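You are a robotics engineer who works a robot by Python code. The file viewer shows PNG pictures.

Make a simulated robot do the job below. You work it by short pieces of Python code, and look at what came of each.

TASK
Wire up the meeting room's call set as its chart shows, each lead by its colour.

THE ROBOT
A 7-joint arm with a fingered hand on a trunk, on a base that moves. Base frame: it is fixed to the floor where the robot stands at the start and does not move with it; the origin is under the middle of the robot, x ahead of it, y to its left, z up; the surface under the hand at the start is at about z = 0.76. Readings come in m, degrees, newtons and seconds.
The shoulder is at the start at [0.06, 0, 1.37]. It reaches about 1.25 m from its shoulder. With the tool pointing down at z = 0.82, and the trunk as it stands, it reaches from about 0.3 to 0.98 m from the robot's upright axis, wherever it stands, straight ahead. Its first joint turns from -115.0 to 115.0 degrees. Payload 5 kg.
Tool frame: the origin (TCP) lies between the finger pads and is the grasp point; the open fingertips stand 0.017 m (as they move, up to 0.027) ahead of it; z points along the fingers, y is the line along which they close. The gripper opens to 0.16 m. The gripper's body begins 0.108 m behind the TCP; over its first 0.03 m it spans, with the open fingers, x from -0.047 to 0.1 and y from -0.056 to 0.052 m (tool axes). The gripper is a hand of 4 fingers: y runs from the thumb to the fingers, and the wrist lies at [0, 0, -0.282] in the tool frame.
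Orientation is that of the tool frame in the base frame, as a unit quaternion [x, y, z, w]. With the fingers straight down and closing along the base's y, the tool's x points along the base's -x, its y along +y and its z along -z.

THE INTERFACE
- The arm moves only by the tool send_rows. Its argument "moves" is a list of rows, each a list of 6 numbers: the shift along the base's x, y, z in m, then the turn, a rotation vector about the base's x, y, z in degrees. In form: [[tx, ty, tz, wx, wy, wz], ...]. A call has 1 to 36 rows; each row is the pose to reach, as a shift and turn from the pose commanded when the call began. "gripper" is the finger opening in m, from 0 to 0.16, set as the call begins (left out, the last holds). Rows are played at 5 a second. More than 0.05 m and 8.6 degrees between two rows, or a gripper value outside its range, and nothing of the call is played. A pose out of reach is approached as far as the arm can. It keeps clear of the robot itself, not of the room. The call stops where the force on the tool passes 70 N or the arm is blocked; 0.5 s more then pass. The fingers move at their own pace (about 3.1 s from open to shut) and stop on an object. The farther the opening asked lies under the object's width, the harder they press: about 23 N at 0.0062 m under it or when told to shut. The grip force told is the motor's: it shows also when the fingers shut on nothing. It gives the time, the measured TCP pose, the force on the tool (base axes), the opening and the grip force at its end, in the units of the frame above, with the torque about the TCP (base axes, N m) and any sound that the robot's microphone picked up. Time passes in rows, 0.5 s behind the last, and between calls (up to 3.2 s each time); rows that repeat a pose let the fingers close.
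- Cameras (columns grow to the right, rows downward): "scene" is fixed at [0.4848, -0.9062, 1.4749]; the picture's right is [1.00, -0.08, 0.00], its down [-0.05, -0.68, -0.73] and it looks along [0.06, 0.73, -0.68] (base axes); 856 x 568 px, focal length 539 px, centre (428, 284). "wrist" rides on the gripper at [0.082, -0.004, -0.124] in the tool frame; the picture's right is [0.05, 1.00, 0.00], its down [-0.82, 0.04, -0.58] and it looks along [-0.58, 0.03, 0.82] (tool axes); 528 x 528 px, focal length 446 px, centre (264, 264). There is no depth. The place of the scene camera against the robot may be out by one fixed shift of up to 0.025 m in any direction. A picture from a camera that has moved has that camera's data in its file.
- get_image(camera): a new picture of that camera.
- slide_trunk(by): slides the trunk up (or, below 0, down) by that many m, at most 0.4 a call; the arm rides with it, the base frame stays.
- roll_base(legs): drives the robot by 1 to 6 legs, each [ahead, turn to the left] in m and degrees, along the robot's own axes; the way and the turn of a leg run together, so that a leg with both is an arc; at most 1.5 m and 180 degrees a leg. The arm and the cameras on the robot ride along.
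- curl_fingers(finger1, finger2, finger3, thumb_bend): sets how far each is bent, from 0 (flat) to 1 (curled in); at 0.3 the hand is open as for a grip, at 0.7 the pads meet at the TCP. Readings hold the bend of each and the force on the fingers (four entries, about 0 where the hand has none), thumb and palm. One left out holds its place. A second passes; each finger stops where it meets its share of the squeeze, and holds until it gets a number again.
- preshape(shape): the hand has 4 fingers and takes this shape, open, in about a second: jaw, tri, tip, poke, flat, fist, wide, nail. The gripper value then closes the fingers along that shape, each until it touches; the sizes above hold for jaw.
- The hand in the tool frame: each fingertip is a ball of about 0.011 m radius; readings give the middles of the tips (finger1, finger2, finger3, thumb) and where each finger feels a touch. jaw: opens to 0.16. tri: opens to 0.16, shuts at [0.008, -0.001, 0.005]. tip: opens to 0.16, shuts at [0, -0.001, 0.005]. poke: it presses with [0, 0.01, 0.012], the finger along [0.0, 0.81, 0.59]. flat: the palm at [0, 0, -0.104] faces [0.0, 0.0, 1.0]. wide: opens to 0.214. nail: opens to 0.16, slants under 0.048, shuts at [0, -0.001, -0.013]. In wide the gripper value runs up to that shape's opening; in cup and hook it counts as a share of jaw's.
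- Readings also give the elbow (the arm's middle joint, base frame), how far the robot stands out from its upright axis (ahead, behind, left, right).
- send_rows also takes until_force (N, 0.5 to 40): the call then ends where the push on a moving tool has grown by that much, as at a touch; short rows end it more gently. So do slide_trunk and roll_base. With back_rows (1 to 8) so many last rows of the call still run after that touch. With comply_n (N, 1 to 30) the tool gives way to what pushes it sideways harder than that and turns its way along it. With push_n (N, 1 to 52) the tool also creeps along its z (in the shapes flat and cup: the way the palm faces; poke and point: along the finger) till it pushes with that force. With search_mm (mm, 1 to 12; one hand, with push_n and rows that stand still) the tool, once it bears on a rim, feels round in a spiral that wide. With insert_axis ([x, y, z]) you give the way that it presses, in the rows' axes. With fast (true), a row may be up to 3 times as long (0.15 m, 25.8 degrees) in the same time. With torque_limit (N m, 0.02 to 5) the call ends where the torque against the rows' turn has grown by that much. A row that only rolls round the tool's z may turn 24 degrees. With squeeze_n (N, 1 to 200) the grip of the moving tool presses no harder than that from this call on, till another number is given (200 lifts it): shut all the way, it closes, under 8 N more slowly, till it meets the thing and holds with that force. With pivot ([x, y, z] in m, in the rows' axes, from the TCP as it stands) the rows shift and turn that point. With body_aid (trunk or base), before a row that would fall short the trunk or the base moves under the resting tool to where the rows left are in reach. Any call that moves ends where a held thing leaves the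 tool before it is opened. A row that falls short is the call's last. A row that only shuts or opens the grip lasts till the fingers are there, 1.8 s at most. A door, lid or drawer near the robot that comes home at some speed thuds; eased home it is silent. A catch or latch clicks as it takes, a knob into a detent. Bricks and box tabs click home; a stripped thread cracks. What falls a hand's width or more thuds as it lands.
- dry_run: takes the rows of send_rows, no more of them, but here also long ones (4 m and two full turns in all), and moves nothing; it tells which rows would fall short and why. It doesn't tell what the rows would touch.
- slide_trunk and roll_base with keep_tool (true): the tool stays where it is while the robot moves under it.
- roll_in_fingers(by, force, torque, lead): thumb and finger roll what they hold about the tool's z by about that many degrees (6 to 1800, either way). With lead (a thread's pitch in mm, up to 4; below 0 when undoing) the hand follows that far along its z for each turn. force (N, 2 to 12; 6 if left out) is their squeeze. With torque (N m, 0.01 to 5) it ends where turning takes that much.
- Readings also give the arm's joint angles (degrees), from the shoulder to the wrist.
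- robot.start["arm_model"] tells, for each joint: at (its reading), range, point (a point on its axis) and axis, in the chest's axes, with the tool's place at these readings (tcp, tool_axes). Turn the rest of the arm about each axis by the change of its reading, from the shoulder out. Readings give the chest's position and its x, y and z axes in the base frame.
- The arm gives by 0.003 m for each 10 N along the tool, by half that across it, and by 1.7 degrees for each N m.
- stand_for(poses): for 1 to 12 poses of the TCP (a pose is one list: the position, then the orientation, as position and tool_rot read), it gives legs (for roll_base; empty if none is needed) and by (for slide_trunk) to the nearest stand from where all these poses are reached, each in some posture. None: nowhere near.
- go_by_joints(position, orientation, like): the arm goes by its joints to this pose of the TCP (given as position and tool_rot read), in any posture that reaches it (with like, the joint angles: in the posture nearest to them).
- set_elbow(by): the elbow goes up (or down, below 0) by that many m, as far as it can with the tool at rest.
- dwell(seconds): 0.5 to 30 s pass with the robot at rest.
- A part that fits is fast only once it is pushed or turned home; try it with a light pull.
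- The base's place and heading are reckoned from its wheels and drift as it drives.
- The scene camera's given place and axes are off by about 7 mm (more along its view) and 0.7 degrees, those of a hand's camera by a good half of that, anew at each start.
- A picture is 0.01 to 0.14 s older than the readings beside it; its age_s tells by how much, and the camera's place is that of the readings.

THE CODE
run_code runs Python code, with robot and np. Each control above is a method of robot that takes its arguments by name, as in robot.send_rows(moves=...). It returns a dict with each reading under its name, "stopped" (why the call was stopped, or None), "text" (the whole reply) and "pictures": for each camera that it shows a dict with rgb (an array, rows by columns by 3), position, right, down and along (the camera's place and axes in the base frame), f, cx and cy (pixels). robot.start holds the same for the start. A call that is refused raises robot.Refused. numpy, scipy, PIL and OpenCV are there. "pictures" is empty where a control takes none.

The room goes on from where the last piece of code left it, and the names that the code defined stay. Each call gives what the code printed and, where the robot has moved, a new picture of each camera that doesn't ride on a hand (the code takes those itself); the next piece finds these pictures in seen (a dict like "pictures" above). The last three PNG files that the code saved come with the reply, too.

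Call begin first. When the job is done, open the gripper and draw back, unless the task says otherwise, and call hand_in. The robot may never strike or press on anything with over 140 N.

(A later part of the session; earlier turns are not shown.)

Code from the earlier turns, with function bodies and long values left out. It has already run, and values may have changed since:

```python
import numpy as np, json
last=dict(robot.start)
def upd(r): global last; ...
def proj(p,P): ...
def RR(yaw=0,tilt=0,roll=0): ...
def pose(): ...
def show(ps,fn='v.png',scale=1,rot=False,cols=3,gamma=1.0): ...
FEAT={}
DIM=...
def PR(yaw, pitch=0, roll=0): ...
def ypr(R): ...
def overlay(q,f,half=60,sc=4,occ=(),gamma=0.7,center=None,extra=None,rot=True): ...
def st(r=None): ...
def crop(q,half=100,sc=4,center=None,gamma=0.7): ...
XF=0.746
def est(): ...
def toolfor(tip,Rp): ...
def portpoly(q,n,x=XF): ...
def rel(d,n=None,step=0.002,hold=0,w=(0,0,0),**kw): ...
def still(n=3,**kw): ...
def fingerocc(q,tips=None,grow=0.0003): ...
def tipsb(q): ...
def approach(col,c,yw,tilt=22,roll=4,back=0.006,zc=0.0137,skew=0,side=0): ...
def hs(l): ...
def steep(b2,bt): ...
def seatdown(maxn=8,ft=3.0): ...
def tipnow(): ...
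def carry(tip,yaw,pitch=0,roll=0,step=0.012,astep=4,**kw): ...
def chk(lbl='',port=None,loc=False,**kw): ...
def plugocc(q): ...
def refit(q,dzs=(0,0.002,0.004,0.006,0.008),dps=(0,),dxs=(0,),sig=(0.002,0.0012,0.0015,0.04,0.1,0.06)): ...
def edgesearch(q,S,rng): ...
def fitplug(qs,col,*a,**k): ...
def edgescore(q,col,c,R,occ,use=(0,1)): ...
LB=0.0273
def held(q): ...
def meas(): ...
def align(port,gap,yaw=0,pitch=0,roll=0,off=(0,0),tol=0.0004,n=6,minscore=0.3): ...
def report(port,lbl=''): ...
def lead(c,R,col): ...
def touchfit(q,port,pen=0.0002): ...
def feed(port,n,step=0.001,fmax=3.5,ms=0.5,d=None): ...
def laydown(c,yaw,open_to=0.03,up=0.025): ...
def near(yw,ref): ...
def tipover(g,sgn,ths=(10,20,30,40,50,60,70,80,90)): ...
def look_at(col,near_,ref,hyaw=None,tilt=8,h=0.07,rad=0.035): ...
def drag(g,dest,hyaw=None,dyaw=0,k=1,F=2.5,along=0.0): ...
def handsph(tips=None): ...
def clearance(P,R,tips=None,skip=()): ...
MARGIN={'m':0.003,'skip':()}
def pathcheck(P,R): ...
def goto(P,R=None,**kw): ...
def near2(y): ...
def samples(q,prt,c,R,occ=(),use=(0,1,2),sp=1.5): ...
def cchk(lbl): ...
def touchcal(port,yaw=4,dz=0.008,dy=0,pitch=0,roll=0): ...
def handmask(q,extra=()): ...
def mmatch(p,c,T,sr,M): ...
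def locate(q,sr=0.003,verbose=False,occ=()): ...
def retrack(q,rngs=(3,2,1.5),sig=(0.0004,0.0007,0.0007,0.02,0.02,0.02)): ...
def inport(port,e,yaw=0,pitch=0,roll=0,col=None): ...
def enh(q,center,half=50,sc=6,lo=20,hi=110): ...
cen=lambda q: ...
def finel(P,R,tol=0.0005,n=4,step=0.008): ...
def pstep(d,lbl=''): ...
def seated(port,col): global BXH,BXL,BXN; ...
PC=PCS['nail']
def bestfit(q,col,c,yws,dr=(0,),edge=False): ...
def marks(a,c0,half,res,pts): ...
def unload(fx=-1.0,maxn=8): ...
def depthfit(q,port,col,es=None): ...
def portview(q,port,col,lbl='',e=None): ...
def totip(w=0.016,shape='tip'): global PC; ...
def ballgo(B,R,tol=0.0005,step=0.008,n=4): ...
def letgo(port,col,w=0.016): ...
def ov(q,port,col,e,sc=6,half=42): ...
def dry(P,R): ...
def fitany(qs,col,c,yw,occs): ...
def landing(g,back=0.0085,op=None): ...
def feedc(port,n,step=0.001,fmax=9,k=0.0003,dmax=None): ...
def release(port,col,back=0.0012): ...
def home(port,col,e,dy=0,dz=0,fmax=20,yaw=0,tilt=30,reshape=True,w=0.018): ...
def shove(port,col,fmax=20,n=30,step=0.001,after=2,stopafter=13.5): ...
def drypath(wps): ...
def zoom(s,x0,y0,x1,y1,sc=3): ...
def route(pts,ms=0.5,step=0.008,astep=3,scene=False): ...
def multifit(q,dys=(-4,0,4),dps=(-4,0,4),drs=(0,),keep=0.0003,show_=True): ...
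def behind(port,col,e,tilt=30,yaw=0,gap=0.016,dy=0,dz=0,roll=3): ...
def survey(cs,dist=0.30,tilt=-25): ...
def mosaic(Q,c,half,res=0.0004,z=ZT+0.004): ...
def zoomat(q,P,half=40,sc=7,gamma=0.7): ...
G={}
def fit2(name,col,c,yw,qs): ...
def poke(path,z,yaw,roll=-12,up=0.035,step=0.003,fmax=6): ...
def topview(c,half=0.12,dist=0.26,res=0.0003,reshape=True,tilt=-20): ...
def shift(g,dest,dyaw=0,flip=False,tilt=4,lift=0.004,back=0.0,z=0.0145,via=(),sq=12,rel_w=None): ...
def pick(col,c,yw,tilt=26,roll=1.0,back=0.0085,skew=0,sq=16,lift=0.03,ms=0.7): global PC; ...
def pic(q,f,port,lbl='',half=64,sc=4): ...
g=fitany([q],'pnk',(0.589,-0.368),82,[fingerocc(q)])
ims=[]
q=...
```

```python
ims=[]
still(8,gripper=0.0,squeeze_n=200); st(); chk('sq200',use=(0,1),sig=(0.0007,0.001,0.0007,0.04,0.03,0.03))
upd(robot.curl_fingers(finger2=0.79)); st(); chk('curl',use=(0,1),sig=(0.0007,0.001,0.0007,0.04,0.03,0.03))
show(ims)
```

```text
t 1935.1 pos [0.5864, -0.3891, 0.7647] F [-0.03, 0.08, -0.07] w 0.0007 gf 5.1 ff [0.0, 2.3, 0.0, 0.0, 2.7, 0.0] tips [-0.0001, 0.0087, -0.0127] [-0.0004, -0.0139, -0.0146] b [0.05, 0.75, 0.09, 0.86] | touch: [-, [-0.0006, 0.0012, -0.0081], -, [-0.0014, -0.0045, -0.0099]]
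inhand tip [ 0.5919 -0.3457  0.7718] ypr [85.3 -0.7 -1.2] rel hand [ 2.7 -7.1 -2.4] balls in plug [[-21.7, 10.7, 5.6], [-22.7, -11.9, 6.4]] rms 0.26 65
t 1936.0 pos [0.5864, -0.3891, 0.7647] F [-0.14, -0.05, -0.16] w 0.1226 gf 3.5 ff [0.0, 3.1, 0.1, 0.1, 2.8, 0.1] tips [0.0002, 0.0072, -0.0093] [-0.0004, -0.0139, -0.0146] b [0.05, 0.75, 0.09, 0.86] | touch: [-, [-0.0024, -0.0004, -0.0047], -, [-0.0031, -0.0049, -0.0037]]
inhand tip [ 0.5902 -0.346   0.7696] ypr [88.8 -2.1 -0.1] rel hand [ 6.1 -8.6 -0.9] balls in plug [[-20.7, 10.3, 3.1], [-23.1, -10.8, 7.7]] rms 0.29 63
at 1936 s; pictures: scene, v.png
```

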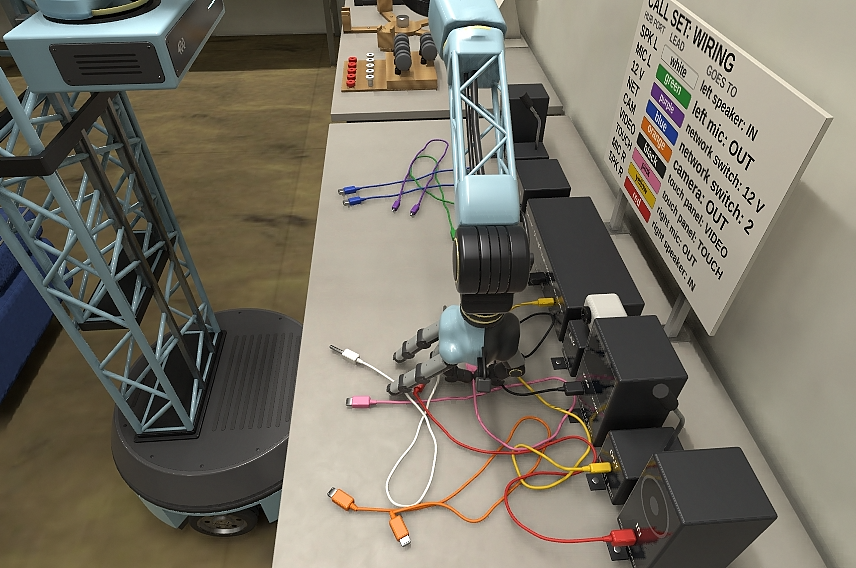

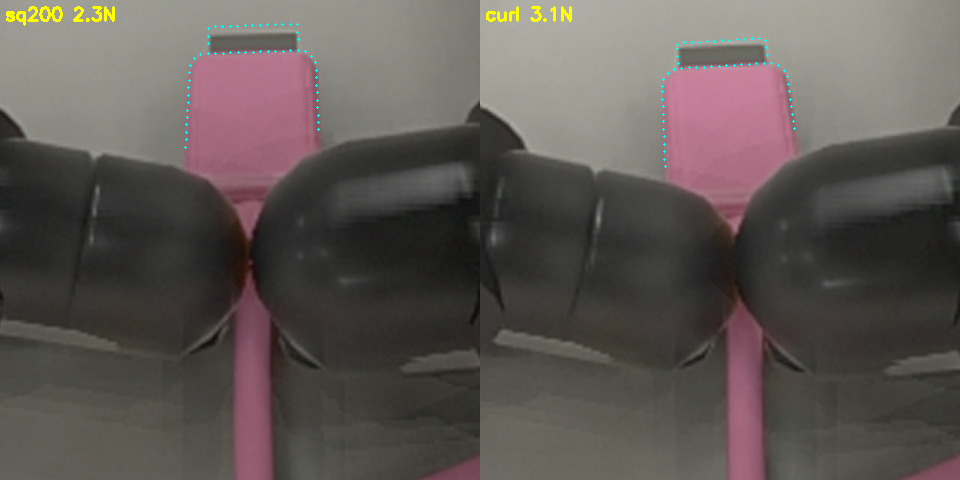

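```python
ims=[]
rel([0,0,-0.006],step=0.002,hold=1); still(5,gripper=0.016,squeeze_n=200); rel([0,0,0.025],step=0.006,hold=1); still(4,gripper=0.026)
q=est(); g=fitany([q],'pnk',(0.589,-0.368),85,[fingerocc(q)]); ims.append(overlay(q,g,70,4,fingerocc(q)))
try: q,f=pick('pnk',g['c'],ypr(g['R'])[0],tilt=26,skew=4,roll=1.5,back=0.0115,ms=0.6,lift=0.012,sq=16)
finally: show(ims,'v.png',cols=3); st()
MARGIN['skip']=()
for e in (0,0.002,0.003,0.004,0.005):
    P,R=toolfor([XF+e,FEAT['TT']['X'][1],0.7995],PR(0)); print(e,clearance(P,R,skip=('f3',)),clearance(P,R))
```

```text
pnk flat [ 0.59   -0.3668  0.7665] [85. -0.  0.] scores [0.93, 0.53]
pnk flat [ 0.5903 -0.3651  0.7664] [85.2  0.2 -0. ] scores [0.93, 0.53]
heights [10.4 14.8 34.8 15.6] [3.1, 0.0, 0.0, 0.0, 2.2, 0.0] [2.2, 0.9, 4.1]
pnk [ 0.5907 -0.3654  0.7673] [84.9  0.4 -0.2] rms 0.31 123
balls in plug [[-11.5, 22.9, 7.6], [-10.0, -26.7, 8.3]]
shut [5.0, 13.6, 0.0, 0.1, 13.3, 0.0] 0.011
inhand tip [ 0.5912 -0.344   0.7776] ypr [86.   1.8 -2.6] rel hand [ -3.7 -24.2  -5.7] balls in plug [[-11.7, 16.6, 8.0], [-10.5, -18.1, 8.7]] rms 0.24 60
t 1955.8 pos [0.5884, -0.3721, 0.7733] F [0.15, 0.21, -0.45] w 0.1319 gf 9.0 ff [0.1, 9.0, 0.2, 0.0, 8.7, 0.0] tips [0.0001, 0.0167, -0.0116] [-0.0005, -0.0179, -0.0149] b [0.0, 0.72, 0.01, 0.58] | touch: [-, [0.0009, 0.0088, -0.0114], -, [-0.0013, -0.008, -0.0101]]
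0 (-0.0007, 'f2', 'boot_TV') (-0.0007, 'f2', 'boot_TV')
0.002 (-0.0008, 'f2', 'boot_TV') (-0.0008, 'f2', 'boot_TV')
0.003 (-0.0008, 'f2', 'boot_TV') (-0.0008, 'f2', 'boot_TV')
0.004 (-0.0011, 'f2', 'plug_TV') (-0.0011, 'f2', 'plug_TV')
0.005 (-0.0015, 'f2', 'plug_TV') (-0.0015, 'f2', 'plug_TV')
at 1956 s; pictures: scene, v.png
```

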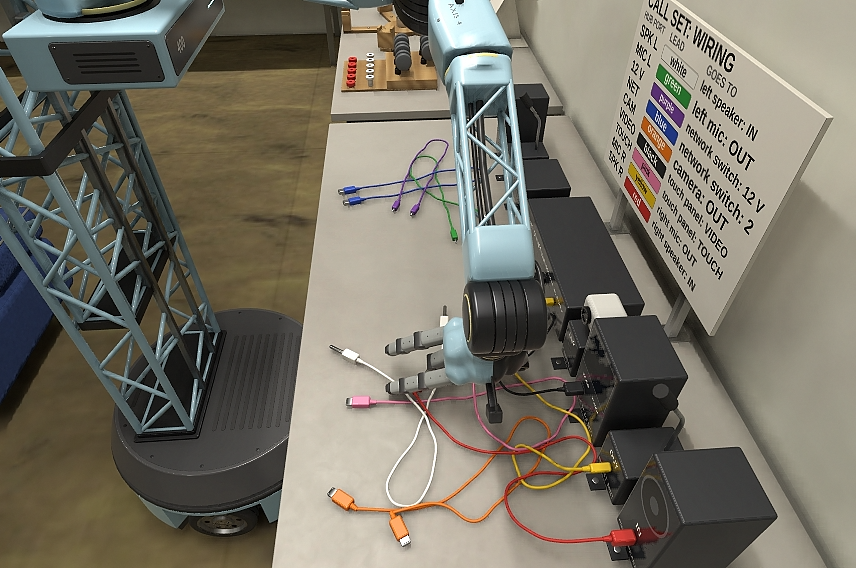

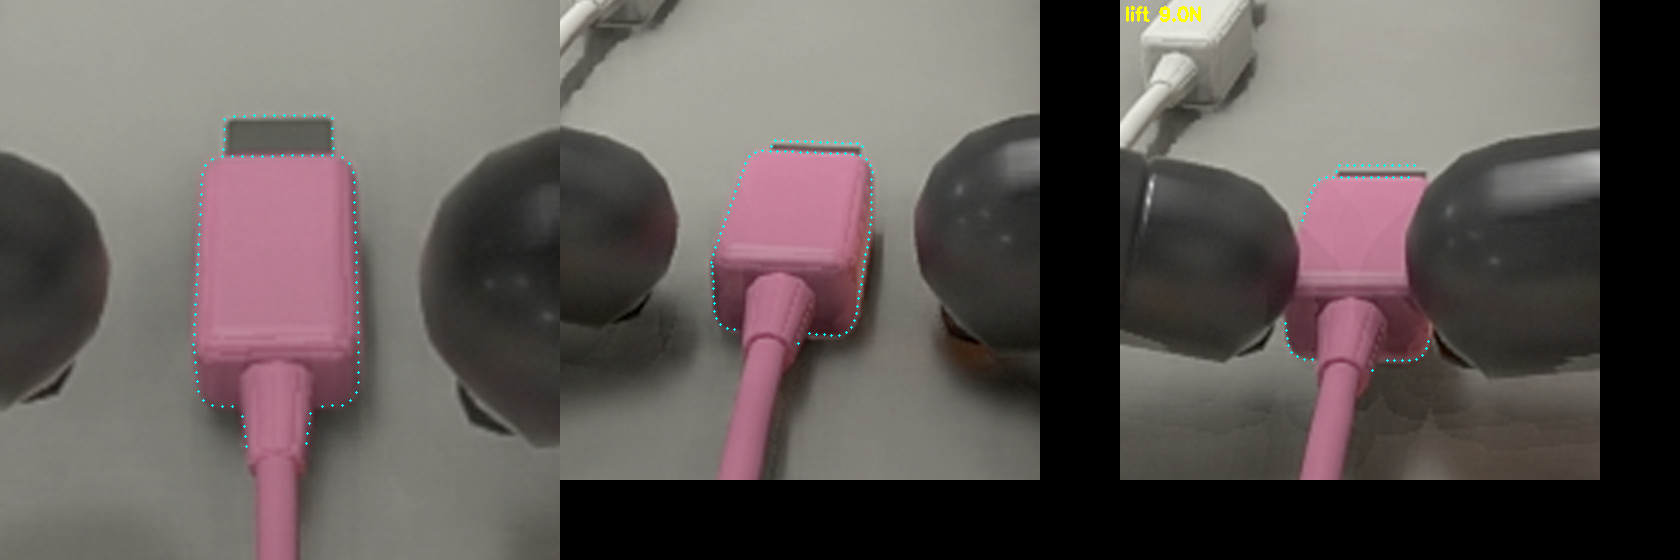

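```python
ims=[]; sc=[]
try:
    route([((0.595,-0.355,0.80),82),((0.615,-0.37,0.812),65),((0.655,-0.41,0.818),38),((0.69,-0.46,0.818),12),((0.715,-0.486,0.812),2,0,2)])
    q=est(); multifit(q,dys=(-2,0,2),dps=(-2,0,2))
finally: show(ims,'v.png',cols=3); st()
```

```text
82 0.89 [0.4, -0.5, -0.2] 9.1 [0.0007, 0.0089, -0.0103] [-0.0005, -0.0077, -0.0096]
65 0.84 [-0.5, 1.1, -0.6] 9.0 [0.0018, 0.0091, -0.0107] [-0.0011, -0.0078, -0.0099]
38 0.91 [-0.3, 0.8, -0.2] 9.0 [0.0007, 0.0099, -0.0095] [-0.0009, -0.0085, -0.0105]
goto None pos [ 0.6635 -0.4626  0.8124] err 0.0034 0.48 F [0.4, -0.3, 0.2]
12 0.89 [0.4, -0.3, 0.2] 9.0 [0.0011, 0.0086, -0.0102] [-0.0009, -0.008, -0.0095]
2 0.85 [0.3, 0.4, 0.0] 8.9 [0.001, 0.0088, -0.0098] [-0.0009, -0.0078, -0.0113]
   0.916 0.21 [ 0.692  -0.4884  0.8131] [2.2 0.7 2.4]
   0.914 0.21 [ 0.692  -0.4883  0.8131] [2.1 0.8 2.3]
   0.913 0.2 [ 0.692  -0.4883  0.8131] [2.2 0.9 2.2]
   0.912 0.2 [ 0.692  -0.4883  0.8131] [2.1 0.9 2.2]
tip [ 0.7146 -0.4875  0.8134] rel hand [ -3.2 -23.6  -5. ] balls [[-11.4, 16.5, 7.9], [-10.4, -18.3, 9.0]]
t 1965.1 pos [0.6868, -0.4876, 0.8094] F [0.13, -0.13, 0.02] w 0.1321 gf 8.2 ff [0.0, 8.9, 0.0, 0.1, 8.6, 0.0] tips [0.0001, 0.0167, -0.0116] [-0.0005, -0.0179, -0.0149] b [0.0, 0.72, 0.01, 0.58] | touch: [-, [0.001, 0.0088, -0.0098], -, [-0.0009, -0.0078, -0.0113]]
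at 1965 s; pictures: scene, v.png
```

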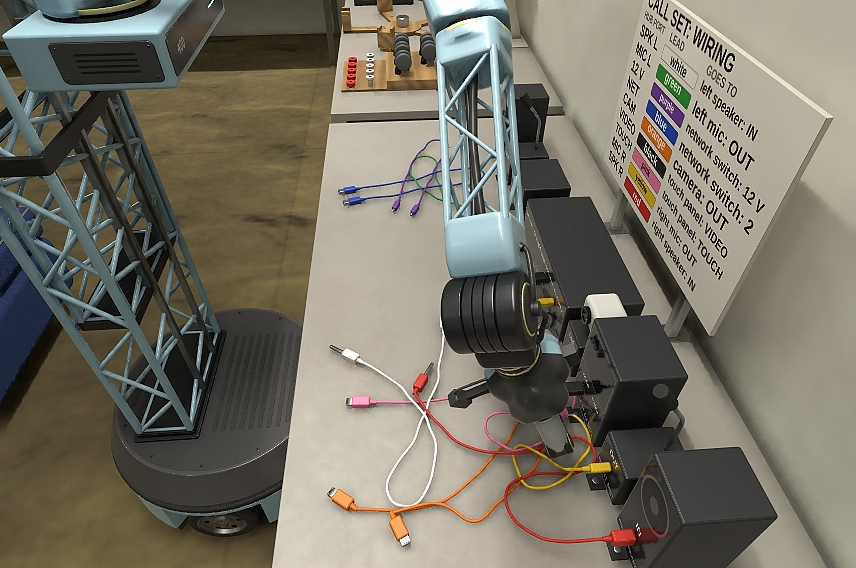

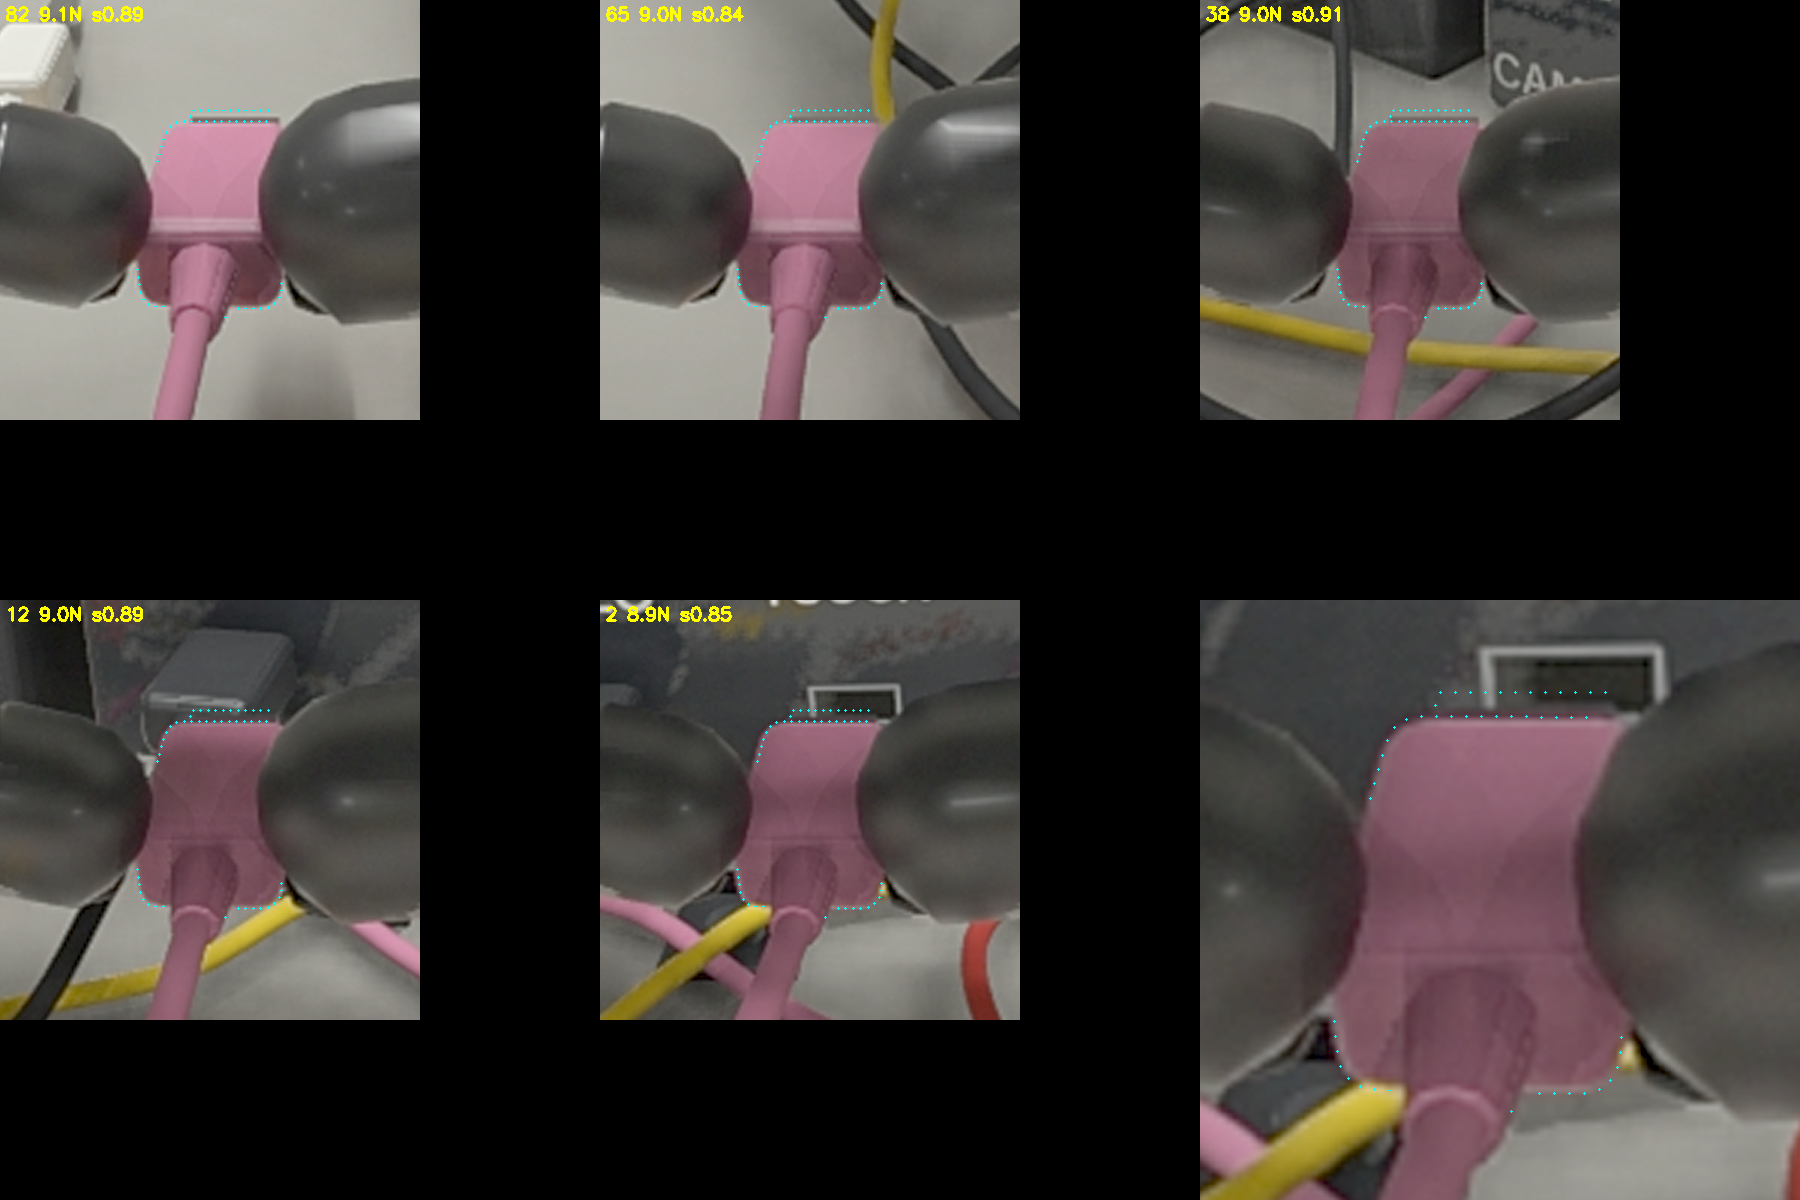

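```python
ims=[]
try:
    ok=touchcal('TT',yaw=1,dz=0.007,roll=1.5); print(ok)
    q,f=meas(); print('score',f['score']); multifit(q,dys=(-2,0,2),dps=(-2,0,2),keep=0.0001,show_=False)
    q,f=align('TT',0.002,yaw=0.7,roll=1.5,off=(-0.0003,0.0005)); report('TT','al')
finally: show(ims,'v.png',cols=3)
```

```text
align 1 [ 0.2 -1.  -0.4] [-0.   0.  -0.2] score 0.91
 align 1 [-0.4 -0.9  0.1] [ 0.   0.1 -0.2] score 0.93
touch at -0.9 [-2.46, 0.54, 0.25] [-0.02, -0.04, -0.03] [0.1, 9.3, 0.0, 0.0, 8.6, 0.0] score 0.88 f3x 0.7387717351511964
shift along ray mm [ 1.2  0.2 -0.6]
True
score 0.8327890240406077
   0.951 0.21 [ 0.7199 -0.4859  0.8062] [1.4 1.3 0.7]
   0.951 0.21 [ 0.7199 -0.4859  0.8062] [1.4 1.3 0.7]
   0.951 0.21 [ 0.7199 -0.4859  0.8063] [1.5 1.2 0.8]
   0.95 0.21 [ 0.7199 -0.4859  0.8063] [1.4 1.2 0.7]
tip [ 0.7425 -0.4854  0.8068] rel hand [ -3.  -22.5  -5.7] balls [[-12.2, 15.9, 9.2], [-12.0, -18.0, 8.9]]
 align 3 [ 0.6  0.1 -0.3] [-0.1  0.1  0.3] score 0.92
al depth -2.6 dy -0.4 dz 0.8 ypr [0.4 0.1 1.6] score 0.91 f3x 0.7389 F [0.1, -0.03, -0.17] ff [0.1, 9.1, 0.0, 0.1, 8.6, 0.0]
at 1978 s; pictures: scene, v.png
```

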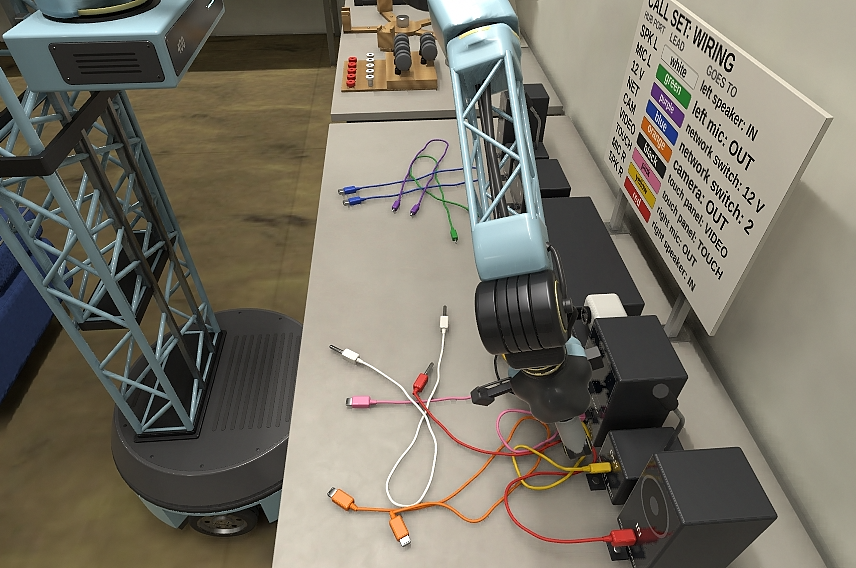

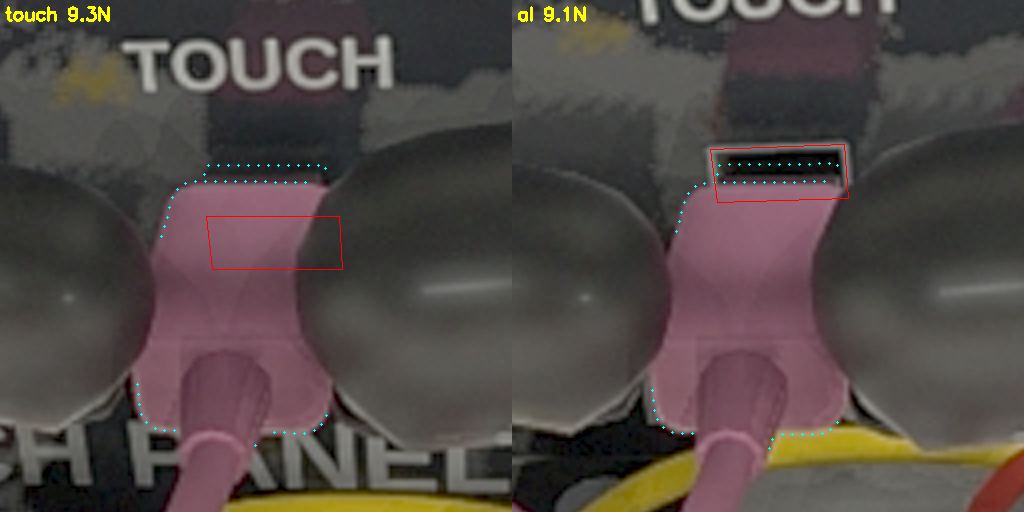

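```python
ims=[]
q,f=feedc('TT',7,fmax=3)
show(ims,'v.png',cols=3); print(last['touch'])
```

```text
depth -0.9 dy -0.8 dz 0.2 [0.0, -0.08, -0.29] M [0.02, 0.04, -0.02] [9.0, 0.0, 0.0, 8.6] score 0.96  
depth -0.3 dy -0.9 dz 0.6 [-0.39, 0.15, -0.23] M [0.01, -0.03, -0.01] [9.0, 0.0, 0.0, 8.4] score 0.90  
depth -0.4 dy -0.9 dz 0.5 [0.04, 0.43, 0.29] M [-0.03, 0.01, 0.0] [9.0, 0.0, 0.0, 8.4] score 0.88  
depth 0.7 dy -1.1 dz 0.4 [-2.02, 0.53, 0.62] M [0.05, -0.04, -0.01] [9.4, 0.0, 0.0, 8.4] score 0.92  
depth 1.7 dy -1.1 dz 0.6 [-3.49, 1.23, 0.49] M [-0.03, -0.03, 0.01] [9.8, 0.0, 0.0, 8.2] score 0.87  
[None, [0.0012, 0.0088, -0.0097], None, [0.0003, -0.0062, -0.0099]]
at 1982 s; pictures: scene, v.png
```

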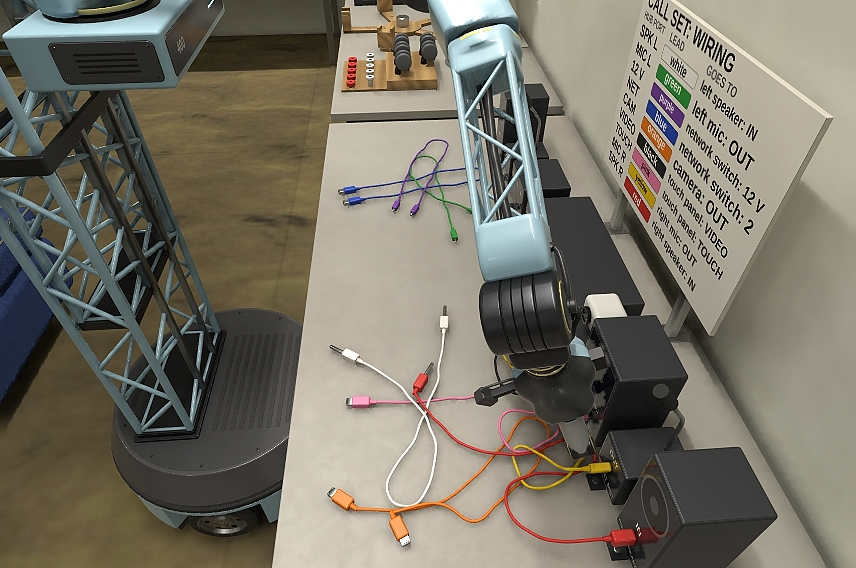

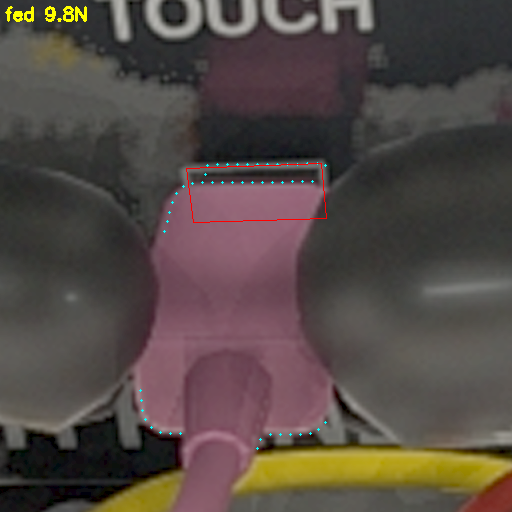

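```python
ims=[]
rel([0,0.0005,0.0002],n=1,hold=2)
q,f=feedc('TT',7,fmax=7.5)
show(ims,'v.png',cols=3); print(last['touch'])
```

```text
depth 1.9 dy -0.6 dz 0.9 [-3.28, -0.38, 0.0] M [-0.06, -0.05, -0.06] [9.7, 0.1, 0.1, 10.0] score 0.90  
depth 2.7 dy -0.4 dz 1.0 [-4.31, -0.53, 0.51] M [0.0, -0.01, 0.02] [9.7, 0.0, 0.0, 10.0] score 0.85  
depth 3.0 dy -0.4 dz 1.3 [-5.44, -1.05, 0.84] M [-0.02, -0.03, -0.02] [9.8, 0.0, 0.0, 9.9] score 0.77  
depth 3.7 dy -0.5 dz 1.7 [-6.35, -0.53, 1.31] M [0.01, -0.06, 0.0] [10.1, 0.1, 0.0, 9.7] score 0.57  
depth 3.9 dy -0.7 dz 2.0 [-7.18, -0.24, 0.44] M [0.0, -0.03, 0.0] [10.1, 0.0, 0.1, 9.7] score 0.47  
depth 4.6 dy -1.1 dz 2.5 [-9.43, 0.75, 1.25] M [-0.06, -0.07, 0.02] [10.4, 0.0, 0.0, 9.6] score 0.27  
[None, [0.0015, 0.0103, -0.01], None, [0.0016, -0.0064, -0.0085]]
at 1989 s; pictures: scene, v.png
```

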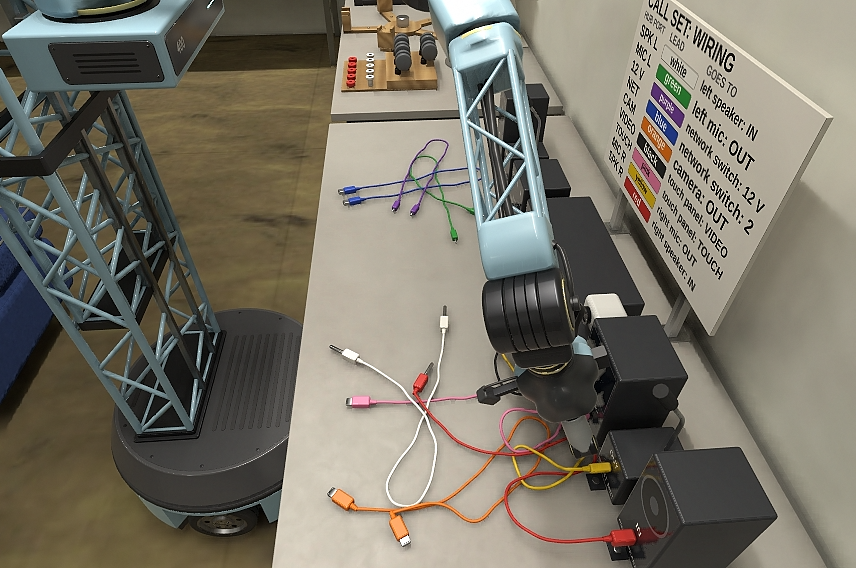

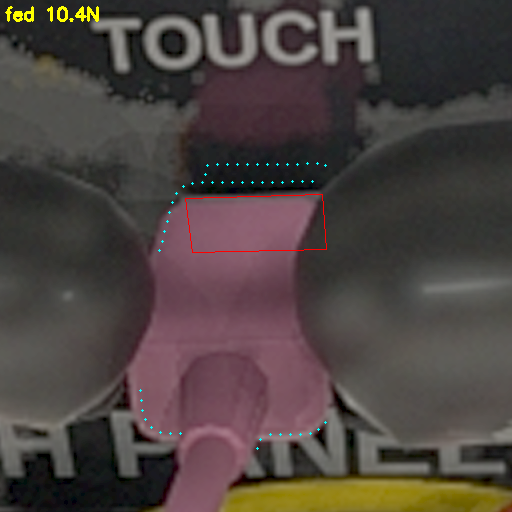

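```python
ims=[]
rel([-0.0005,0,-0.0012],n=2,hold=2); q,f=meas(); f=multifit(q,dys=(0,),dps=(-6,-3,0),keep=0.001); print(last['mean force'],(f['tip']-FEAT['TT']['X'])*1000)
rel([-0.001,0,0],n=1,hold=2); print(last['mean force'])
still(6,gripper=0.023,squeeze_n=200); print('opened',last['mean force'],last['finger forces'])
rel([-0.004,0,0.012],step=0.003); rel([-0.012,0,0.02],step=0.006,hold=3)
q=locate(est()); e,s=portview(q,'TT','pnk','released')
show(ims,'v.png',cols=3)
```

```text
0.941 0.22 [ 0.7272 -0.4868  0.801 ] [ 1.3 -2.5  1.8]
   0.939 0.22 [ 0.727  -0.4868  0.8012] [ 1.2 -2.7  1.6]
   0.937 0.23 [ 0.7274 -0.4867  0.8009] [ 1.3 -2.3  1.7]
tip [ 0.7498 -0.4863  0.8   ] rel hand [ -2.2 -25.2  -5.2] balls [[-11.7, 16.4, 8.3], [-12.1, -18.5, 8.9]]
[-8.52, 0.66, 1.84] [3.8951 0.1196 0.4011]
[-6.52, 0.32, 1.49]
opened [-2.4, 0.32, 1.18] [0.0, 0.3, 2.0, 0.0, 0.0, 0.0]
released depth 3.5 score 0.17
at 1995 s; pictures: scene, v.png
```

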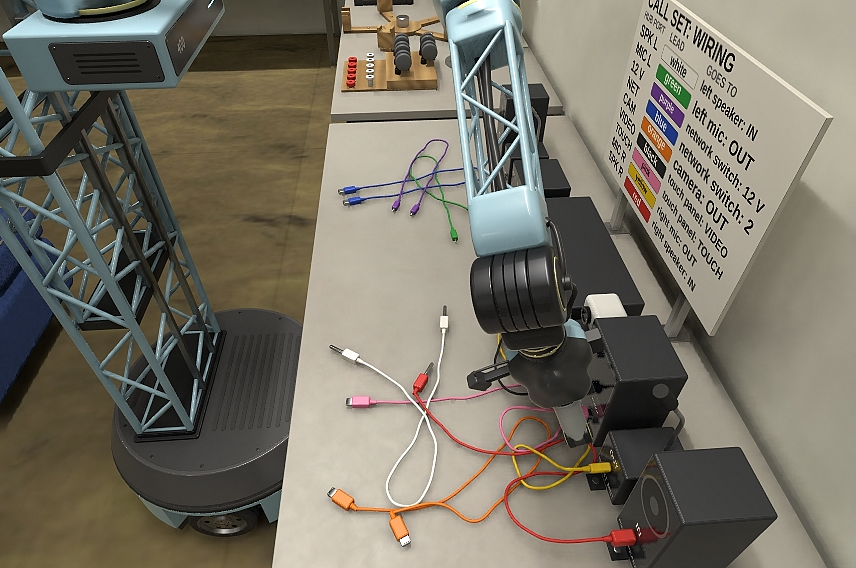

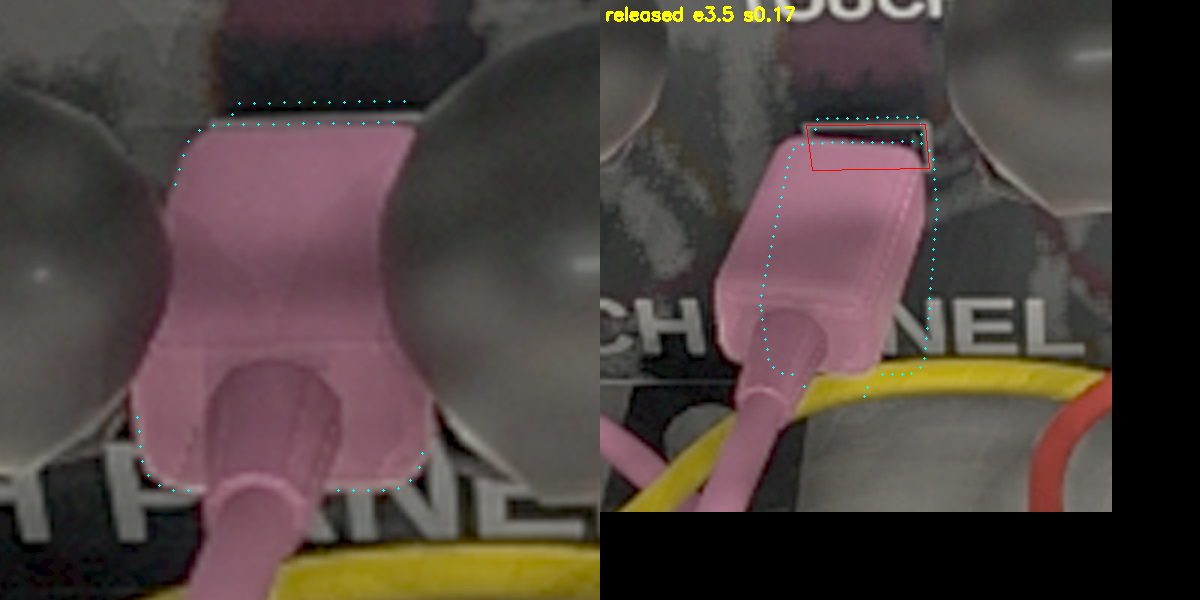

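```python
ims=[]
def portfit(qs,port,col,e=0.003,yaws=(-10,-5,0,5,10),pitches=(-3,3),rolls=(0,)):
    X=FEAT[port]['X']; Lt=DIM[col][2][0]; out=[]; occs=[fingerocc(q) for q in qs]
    def prior(c,R,W,H):
        t=c+R[:,0]*(LB/2+Lt-0.0015); return [(t[1]-X[1])/0.0004,(t[2]-X[2])/0.0004]
    for y in yaws:
        for p in pitches:
            for rl in rolls:
                f0=inport(port,e,y,p,rl,col)
                try: f=fitplug(qs,col,f0['c'],f0['R'],occs,sig=[0.002,0.002,0.002,0.08,0.08,0.08],use=(0,1),rngs=(6,4,2,1.5),prior=prior)
                except Exception as ex: continue
                f['score']=np.mean([edgescore(q,col,f['c'],f['R'],o) for q,o in zip(qs,occs)]); out.append(f)
    f=max(out,key=lambda f:f['score']); f['tip']=f['c']+f['R'][:,0]*(LB/2+Lt); f['rear']=f['c']-f['R'][:,0]*LB/2; f['boot']=f['c']-f['R'][:,0]*(LB/2+0.01)
    print('portfit depth %.1f'%((f['tip'][0]-XF)*1000),'ypr',ypr(f['R']).round(1),'boot end',np.round((f['boot']-X)*1000,1),'score %.2f'%f['score'])
    ims.append(overlay(qs[-1],f,64,4,occs[-1],center=proj(qs[-1],f['c']),gamma=0.55,extra=[(portpoly(qs[-1],port),(255,0,0))])); return f
q0=q; f=portfit([q],'TT','pnk')
p,_=pose(); goto(np.array([0.675,p[1],0.845]),step=0.012); totip(0.020)
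R=RR(0,30,3); goto(np.array([0.69,-0.482,0.83])-R@PC,R,step=0.012,hold=3); q=locate(est()); f=portfit([q0,q],'TT','pnk')
show(ims+[q['rgb'][::-1,::-1]])
```

```text
portfit depth 2.1 ypr [-8.7 -0.5 -1.2] boot end [-43.6   6.5   1.5] score 0.91
portfit depth 1.0 ypr [-8.5 -0.8 -0.5] boot end [-44.7   6.4   1.8] score 0.80
at 2004 s; pictures: scene, v.png
```

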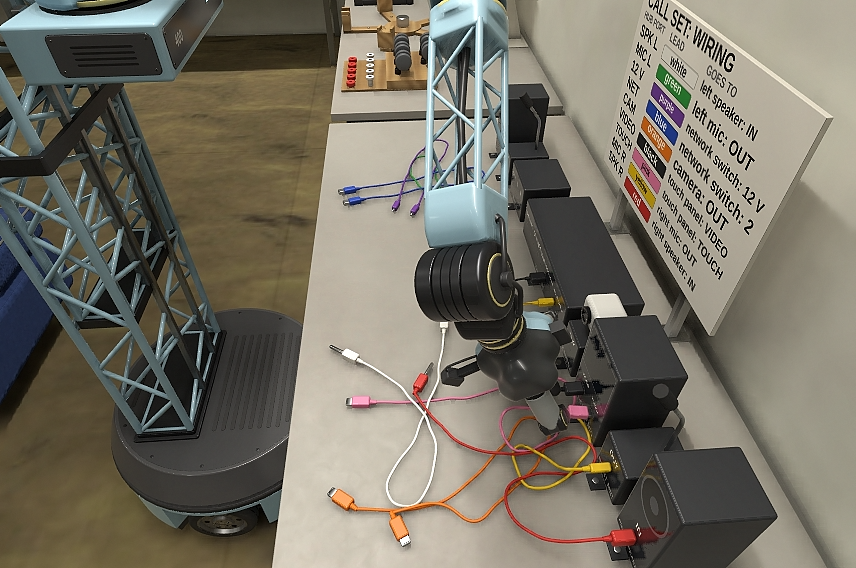

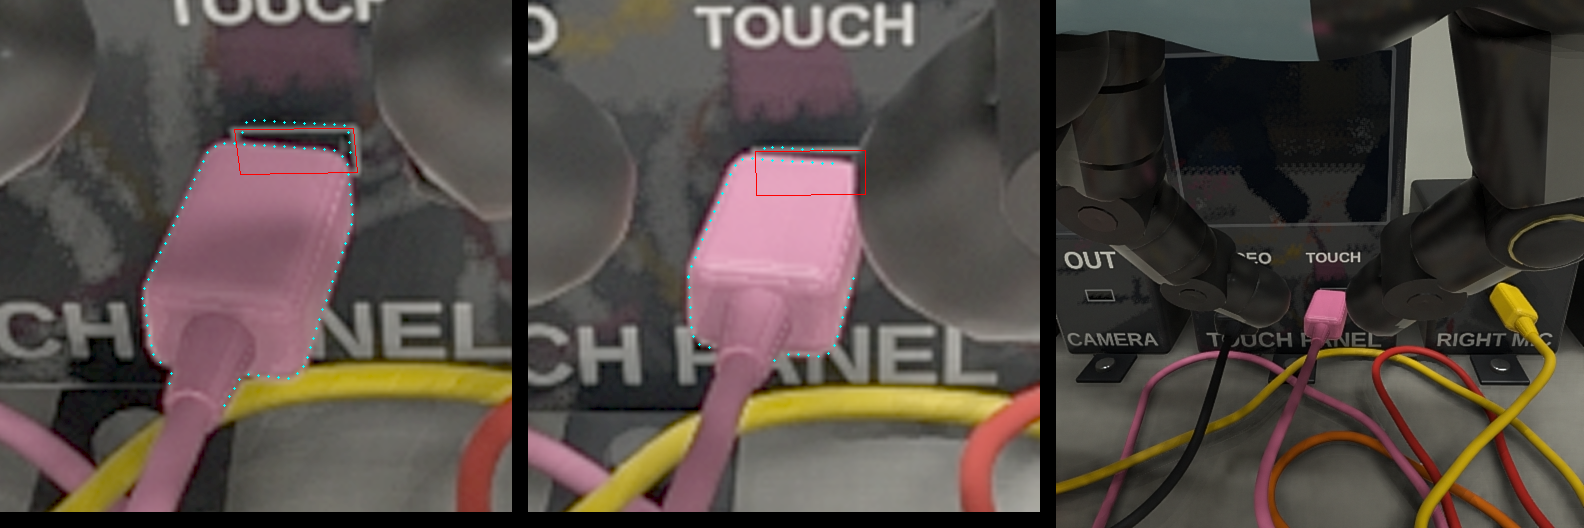

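```python
ims=[]
def bootgrab(f,port,gap=0.0105,tilt=30,roll=2,sq=8,hy=None,w=0.014):
    u=f['R'][:,0]; B=f['rear']-u*gap; hy=ypr(f['R'])[0] if hy is None else hy; R=RR(hy,tilt,roll)
    still(4,gripper=w)
    goto(B-u*0.005+[0,0,0.016]-R@PC,R,step=0.008); goto(B-u*0.004+[0,0,0.004]-R@PC,R,step=0.004)
    q=ballgo(B,R,step=0.003); print('balls',tipsb(q)[[1,3]].round(4).tolist(),last['mean force']); ims.append(crop(q,64,4,center=proj(q,f['c']),gamma=0.55))
    still(10,gripper=0.0,squeeze_n=sq); q=locate(est()); print('closed',last['mean force'],last['finger forces'],last['touch']); ims.append(crop(q,64,4,center=proj(q,f['c']),gamma=0.55)); return q
f['rear']=f['rear']+[0.0008,0,-0.0005]
q=bootgrab(f,'TT',gap=0.0115,sq=6)
show(ims)
```

```text
Traceback (most recent call last):
  File "code156", line 10, in <module>
    q=bootgrab(f,'TT',gap=0.0115,sq=6)
  File "code156", line 6, in bootgrab
    goto(B-u*0.005+[0,0,0.016]-R@PC,R,step=0.008); goto(B-u*0.004+[0,0,0.004]-R@PC,R,step=0.004)
    ~~~~^^^^^^^^^^^^^^^^^^^^^^^^^^^^^^^^^^^^^^^^^
  File "code67", line 36, in goto
    pathcheck(P,R); r=_goto(P,R,**kw)
    ~~~~~~~~~^^^^^
  File "code67", line 34, in pathcheck
    if c[0]<min(MARGIN['m'],c0-0.0012): raise Stop('path too near: %s at %.2f'%(c,s))
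                                        ^^^^^^^^^^^^^^^^^^^^^^^^^^^^^^^^^^^^^^^^^^^^^
Stop: path too near: (0.0028, 'f3', 'CAMh') at 1.00
at 2006 s; pictures: scene
```

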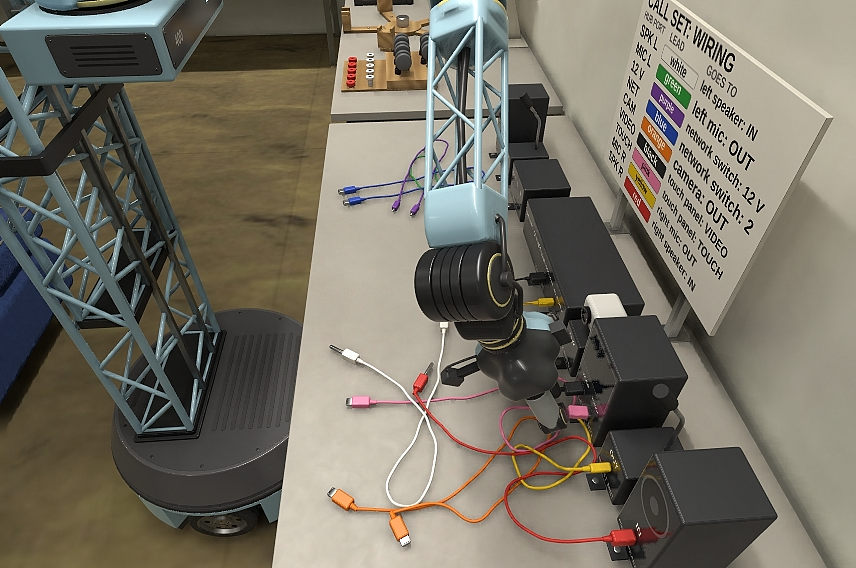

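```python
ims=[]
q=bootgrab(f,'TT',gap=0.0125,sq=6,hy=-1.5)
show(ims)
```

```text
balls [[0.7008, -0.4614, 0.8009], [0.6986, -0.4984, 0.8015]] [-0.36, 0.31, 0.08]
closed [-0.91, -0.09, 0.01] [0.0, 3.0, 0.1, 0.0, 3.9, 0.0] [None, [-0.0033, 0.0021, 0.0064], None, [-0.002, -0.0032, 0.0071]]
at 2015 s; pictures: scene, v.png
```

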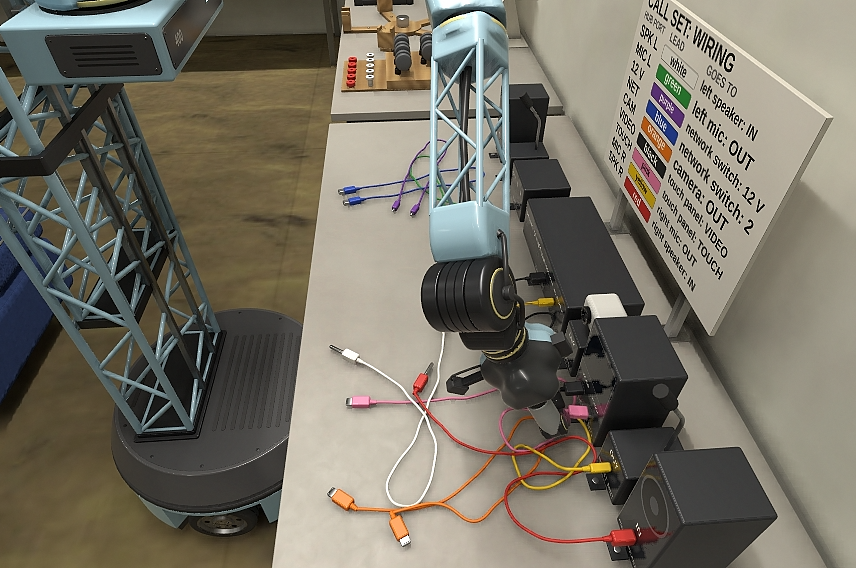

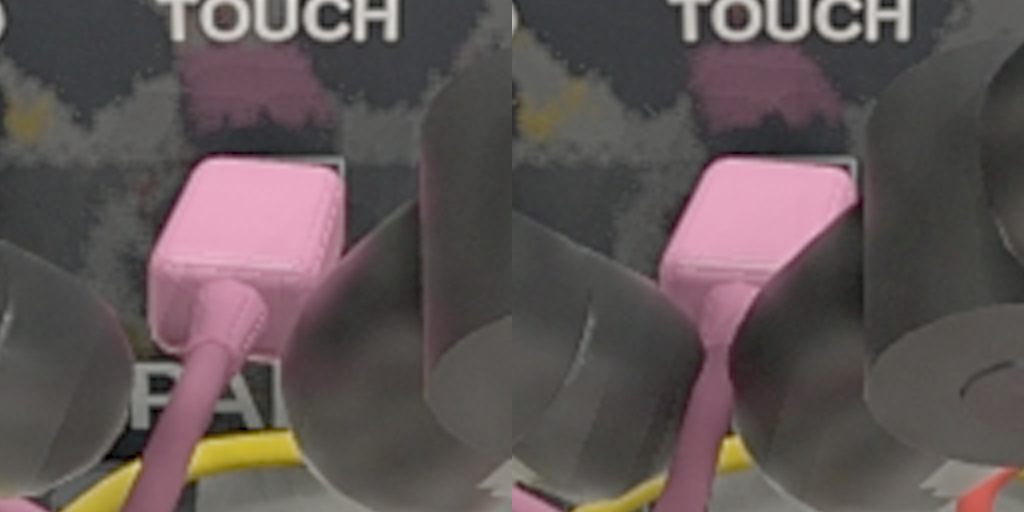

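```python
ims=[]
def pinchpt(q):
    tb=tipsb(q); d=tb[1]-tb[3]; d/=np.linalg.norm(d); return 0.5*((tb[1]-0.011*d)+(tb[3]+0.0125*d))
def straighten(port,fx=-2.0,n=12):
    X=FEAT[port]['X']
    for i in range(n):
        q=locate(est()); m=pinchpt(q); e=X-m; F=last['mean force']
        print('pinch',np.round(-e*1000,1),F,last['finger forces'][1:5])
        if abs(e[1])<0.0005 and abs(e[2])<0.0005: break
        rel([0.0004 if F[0]>fx else 0,np.clip(e[1],-0.0012,0.0012),np.clip(e[2],-0.0005,0.0005)],n=1,hold=3)
    return q
q=straighten('TT'); portview(q,'TT','pnk','straight')
ok,q=shove('TT','pnk',after=99); portview(q,'TT','pnk','pushed')
if ok: letgo('TT','pnk'); seated('TT','pnk')
show(ims)
```

```text
pinch [-45.6   7.6   0.4] [-0.91, -0.09, 0.01] [3.0, 0.1, 0.0, 3.9]
pinch [-45.7   6.3   0.3] [-2.06, 0.4, -0.27] [3.5, 0.0, 0.0, 4.0]
pinch [-46.1   5.4  -0.7] [-1.29, 0.28, 0.11] [3.4, 0.0, 0.1, 3.7]
pinch [-46.    4.1   0.1] [-2.19, 0.09, 0.01] [3.8, 0.1, 0.0, 4.0]
pinch [-46.    2.7   0.1] [-2.37, 0.8, 0.07] [3.8, 0.1, 0.1, 3.8]
pinch [-46.1   1.4   0. ] [-2.87, 0.25, -0.17] [3.9, 0.1, 0.0, 3.8]
pinch [-45.9   0.5   0. ] [-2.73, 0.41, -0.02] [4.0, 0.0, 0.0, 3.8]
pinch [-46.   -0.4   0.1] [-2.53, 0.62, -0.03] [4.0, 0.1, 0.0, 3.7]
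straight depth 4.0 score 0.81
ball x 0.7001 dy -1.0 dz 0.2 [-4.31, -0.06, 0.19] [4.2, 0.0, 0.0, 4.0]  
ball x 0.7004 dy -1.1 dz 0.2 [-6.25, 0.0, -0.17] [4.6, 0.0, 0.0, 4.4]  
ball x 0.7006 dy -1.2 dz 0.2 [-6.81, 0.35, 0.17] [4.6, 0.0, 0.1, 4.5]  
ball x 0.7010 dy -1.5 dz 0.4 [-8.16, -0.04, 0.0] [4.8, 0.0, 0.0, 4.7]  
ball x 0.7014 dy -1.8 dz 0.2 [-8.8, 0.03, 0.16] [5.0, 0.0, 0.0, 4.9]  
ball x 0.7022 dy -1.7 dz 0.3 [-10.84, 0.24, 0.08] [5.1, 0.0, 0.0, 5.2]  
ball x 0.7024 dy -1.5 dz 0.4 [-11.11, 0.16, -0.05] [5.3, 0.0, 0.0, 5.4]  
ball x 0.7052 dy -1.0 dz -0.2 [-8.65, 0.22, 0.37] [4.9, 0.0, 0.0, 5.1] snap 
ball x 0.7056 dy -1.6 dz -0.0 [-9.02, -0.14, -0.04] [4.8, 0.0, 0.0, 5.2]  
ball x 0.7062 dy -1.2 dz 0.2 [-9.56, 0.53, 0.2] [5.4, 0.1, 0.1, 5.0]  
ball x 0.7065 dy -0.7 dz 0.2 [-11.84, 0.48, -0.19] [5.4, 0.0, 0.0, 5.4]  
ball x 0.7068 dy -0.9 dz 0.2 [-13.92, 1.38, 0.04] [6.1, 0.0, 0.0, 5.4]  
pushed depth 9.5 score 0.89
unloaded [-1.44, -0.09, 0.1] [0.0, 3.9, 0.1, 0.0, 4.2, 0.0]
seat depth 9.0 score 0.8
at 2040 s; pictures: scene, v.png
```

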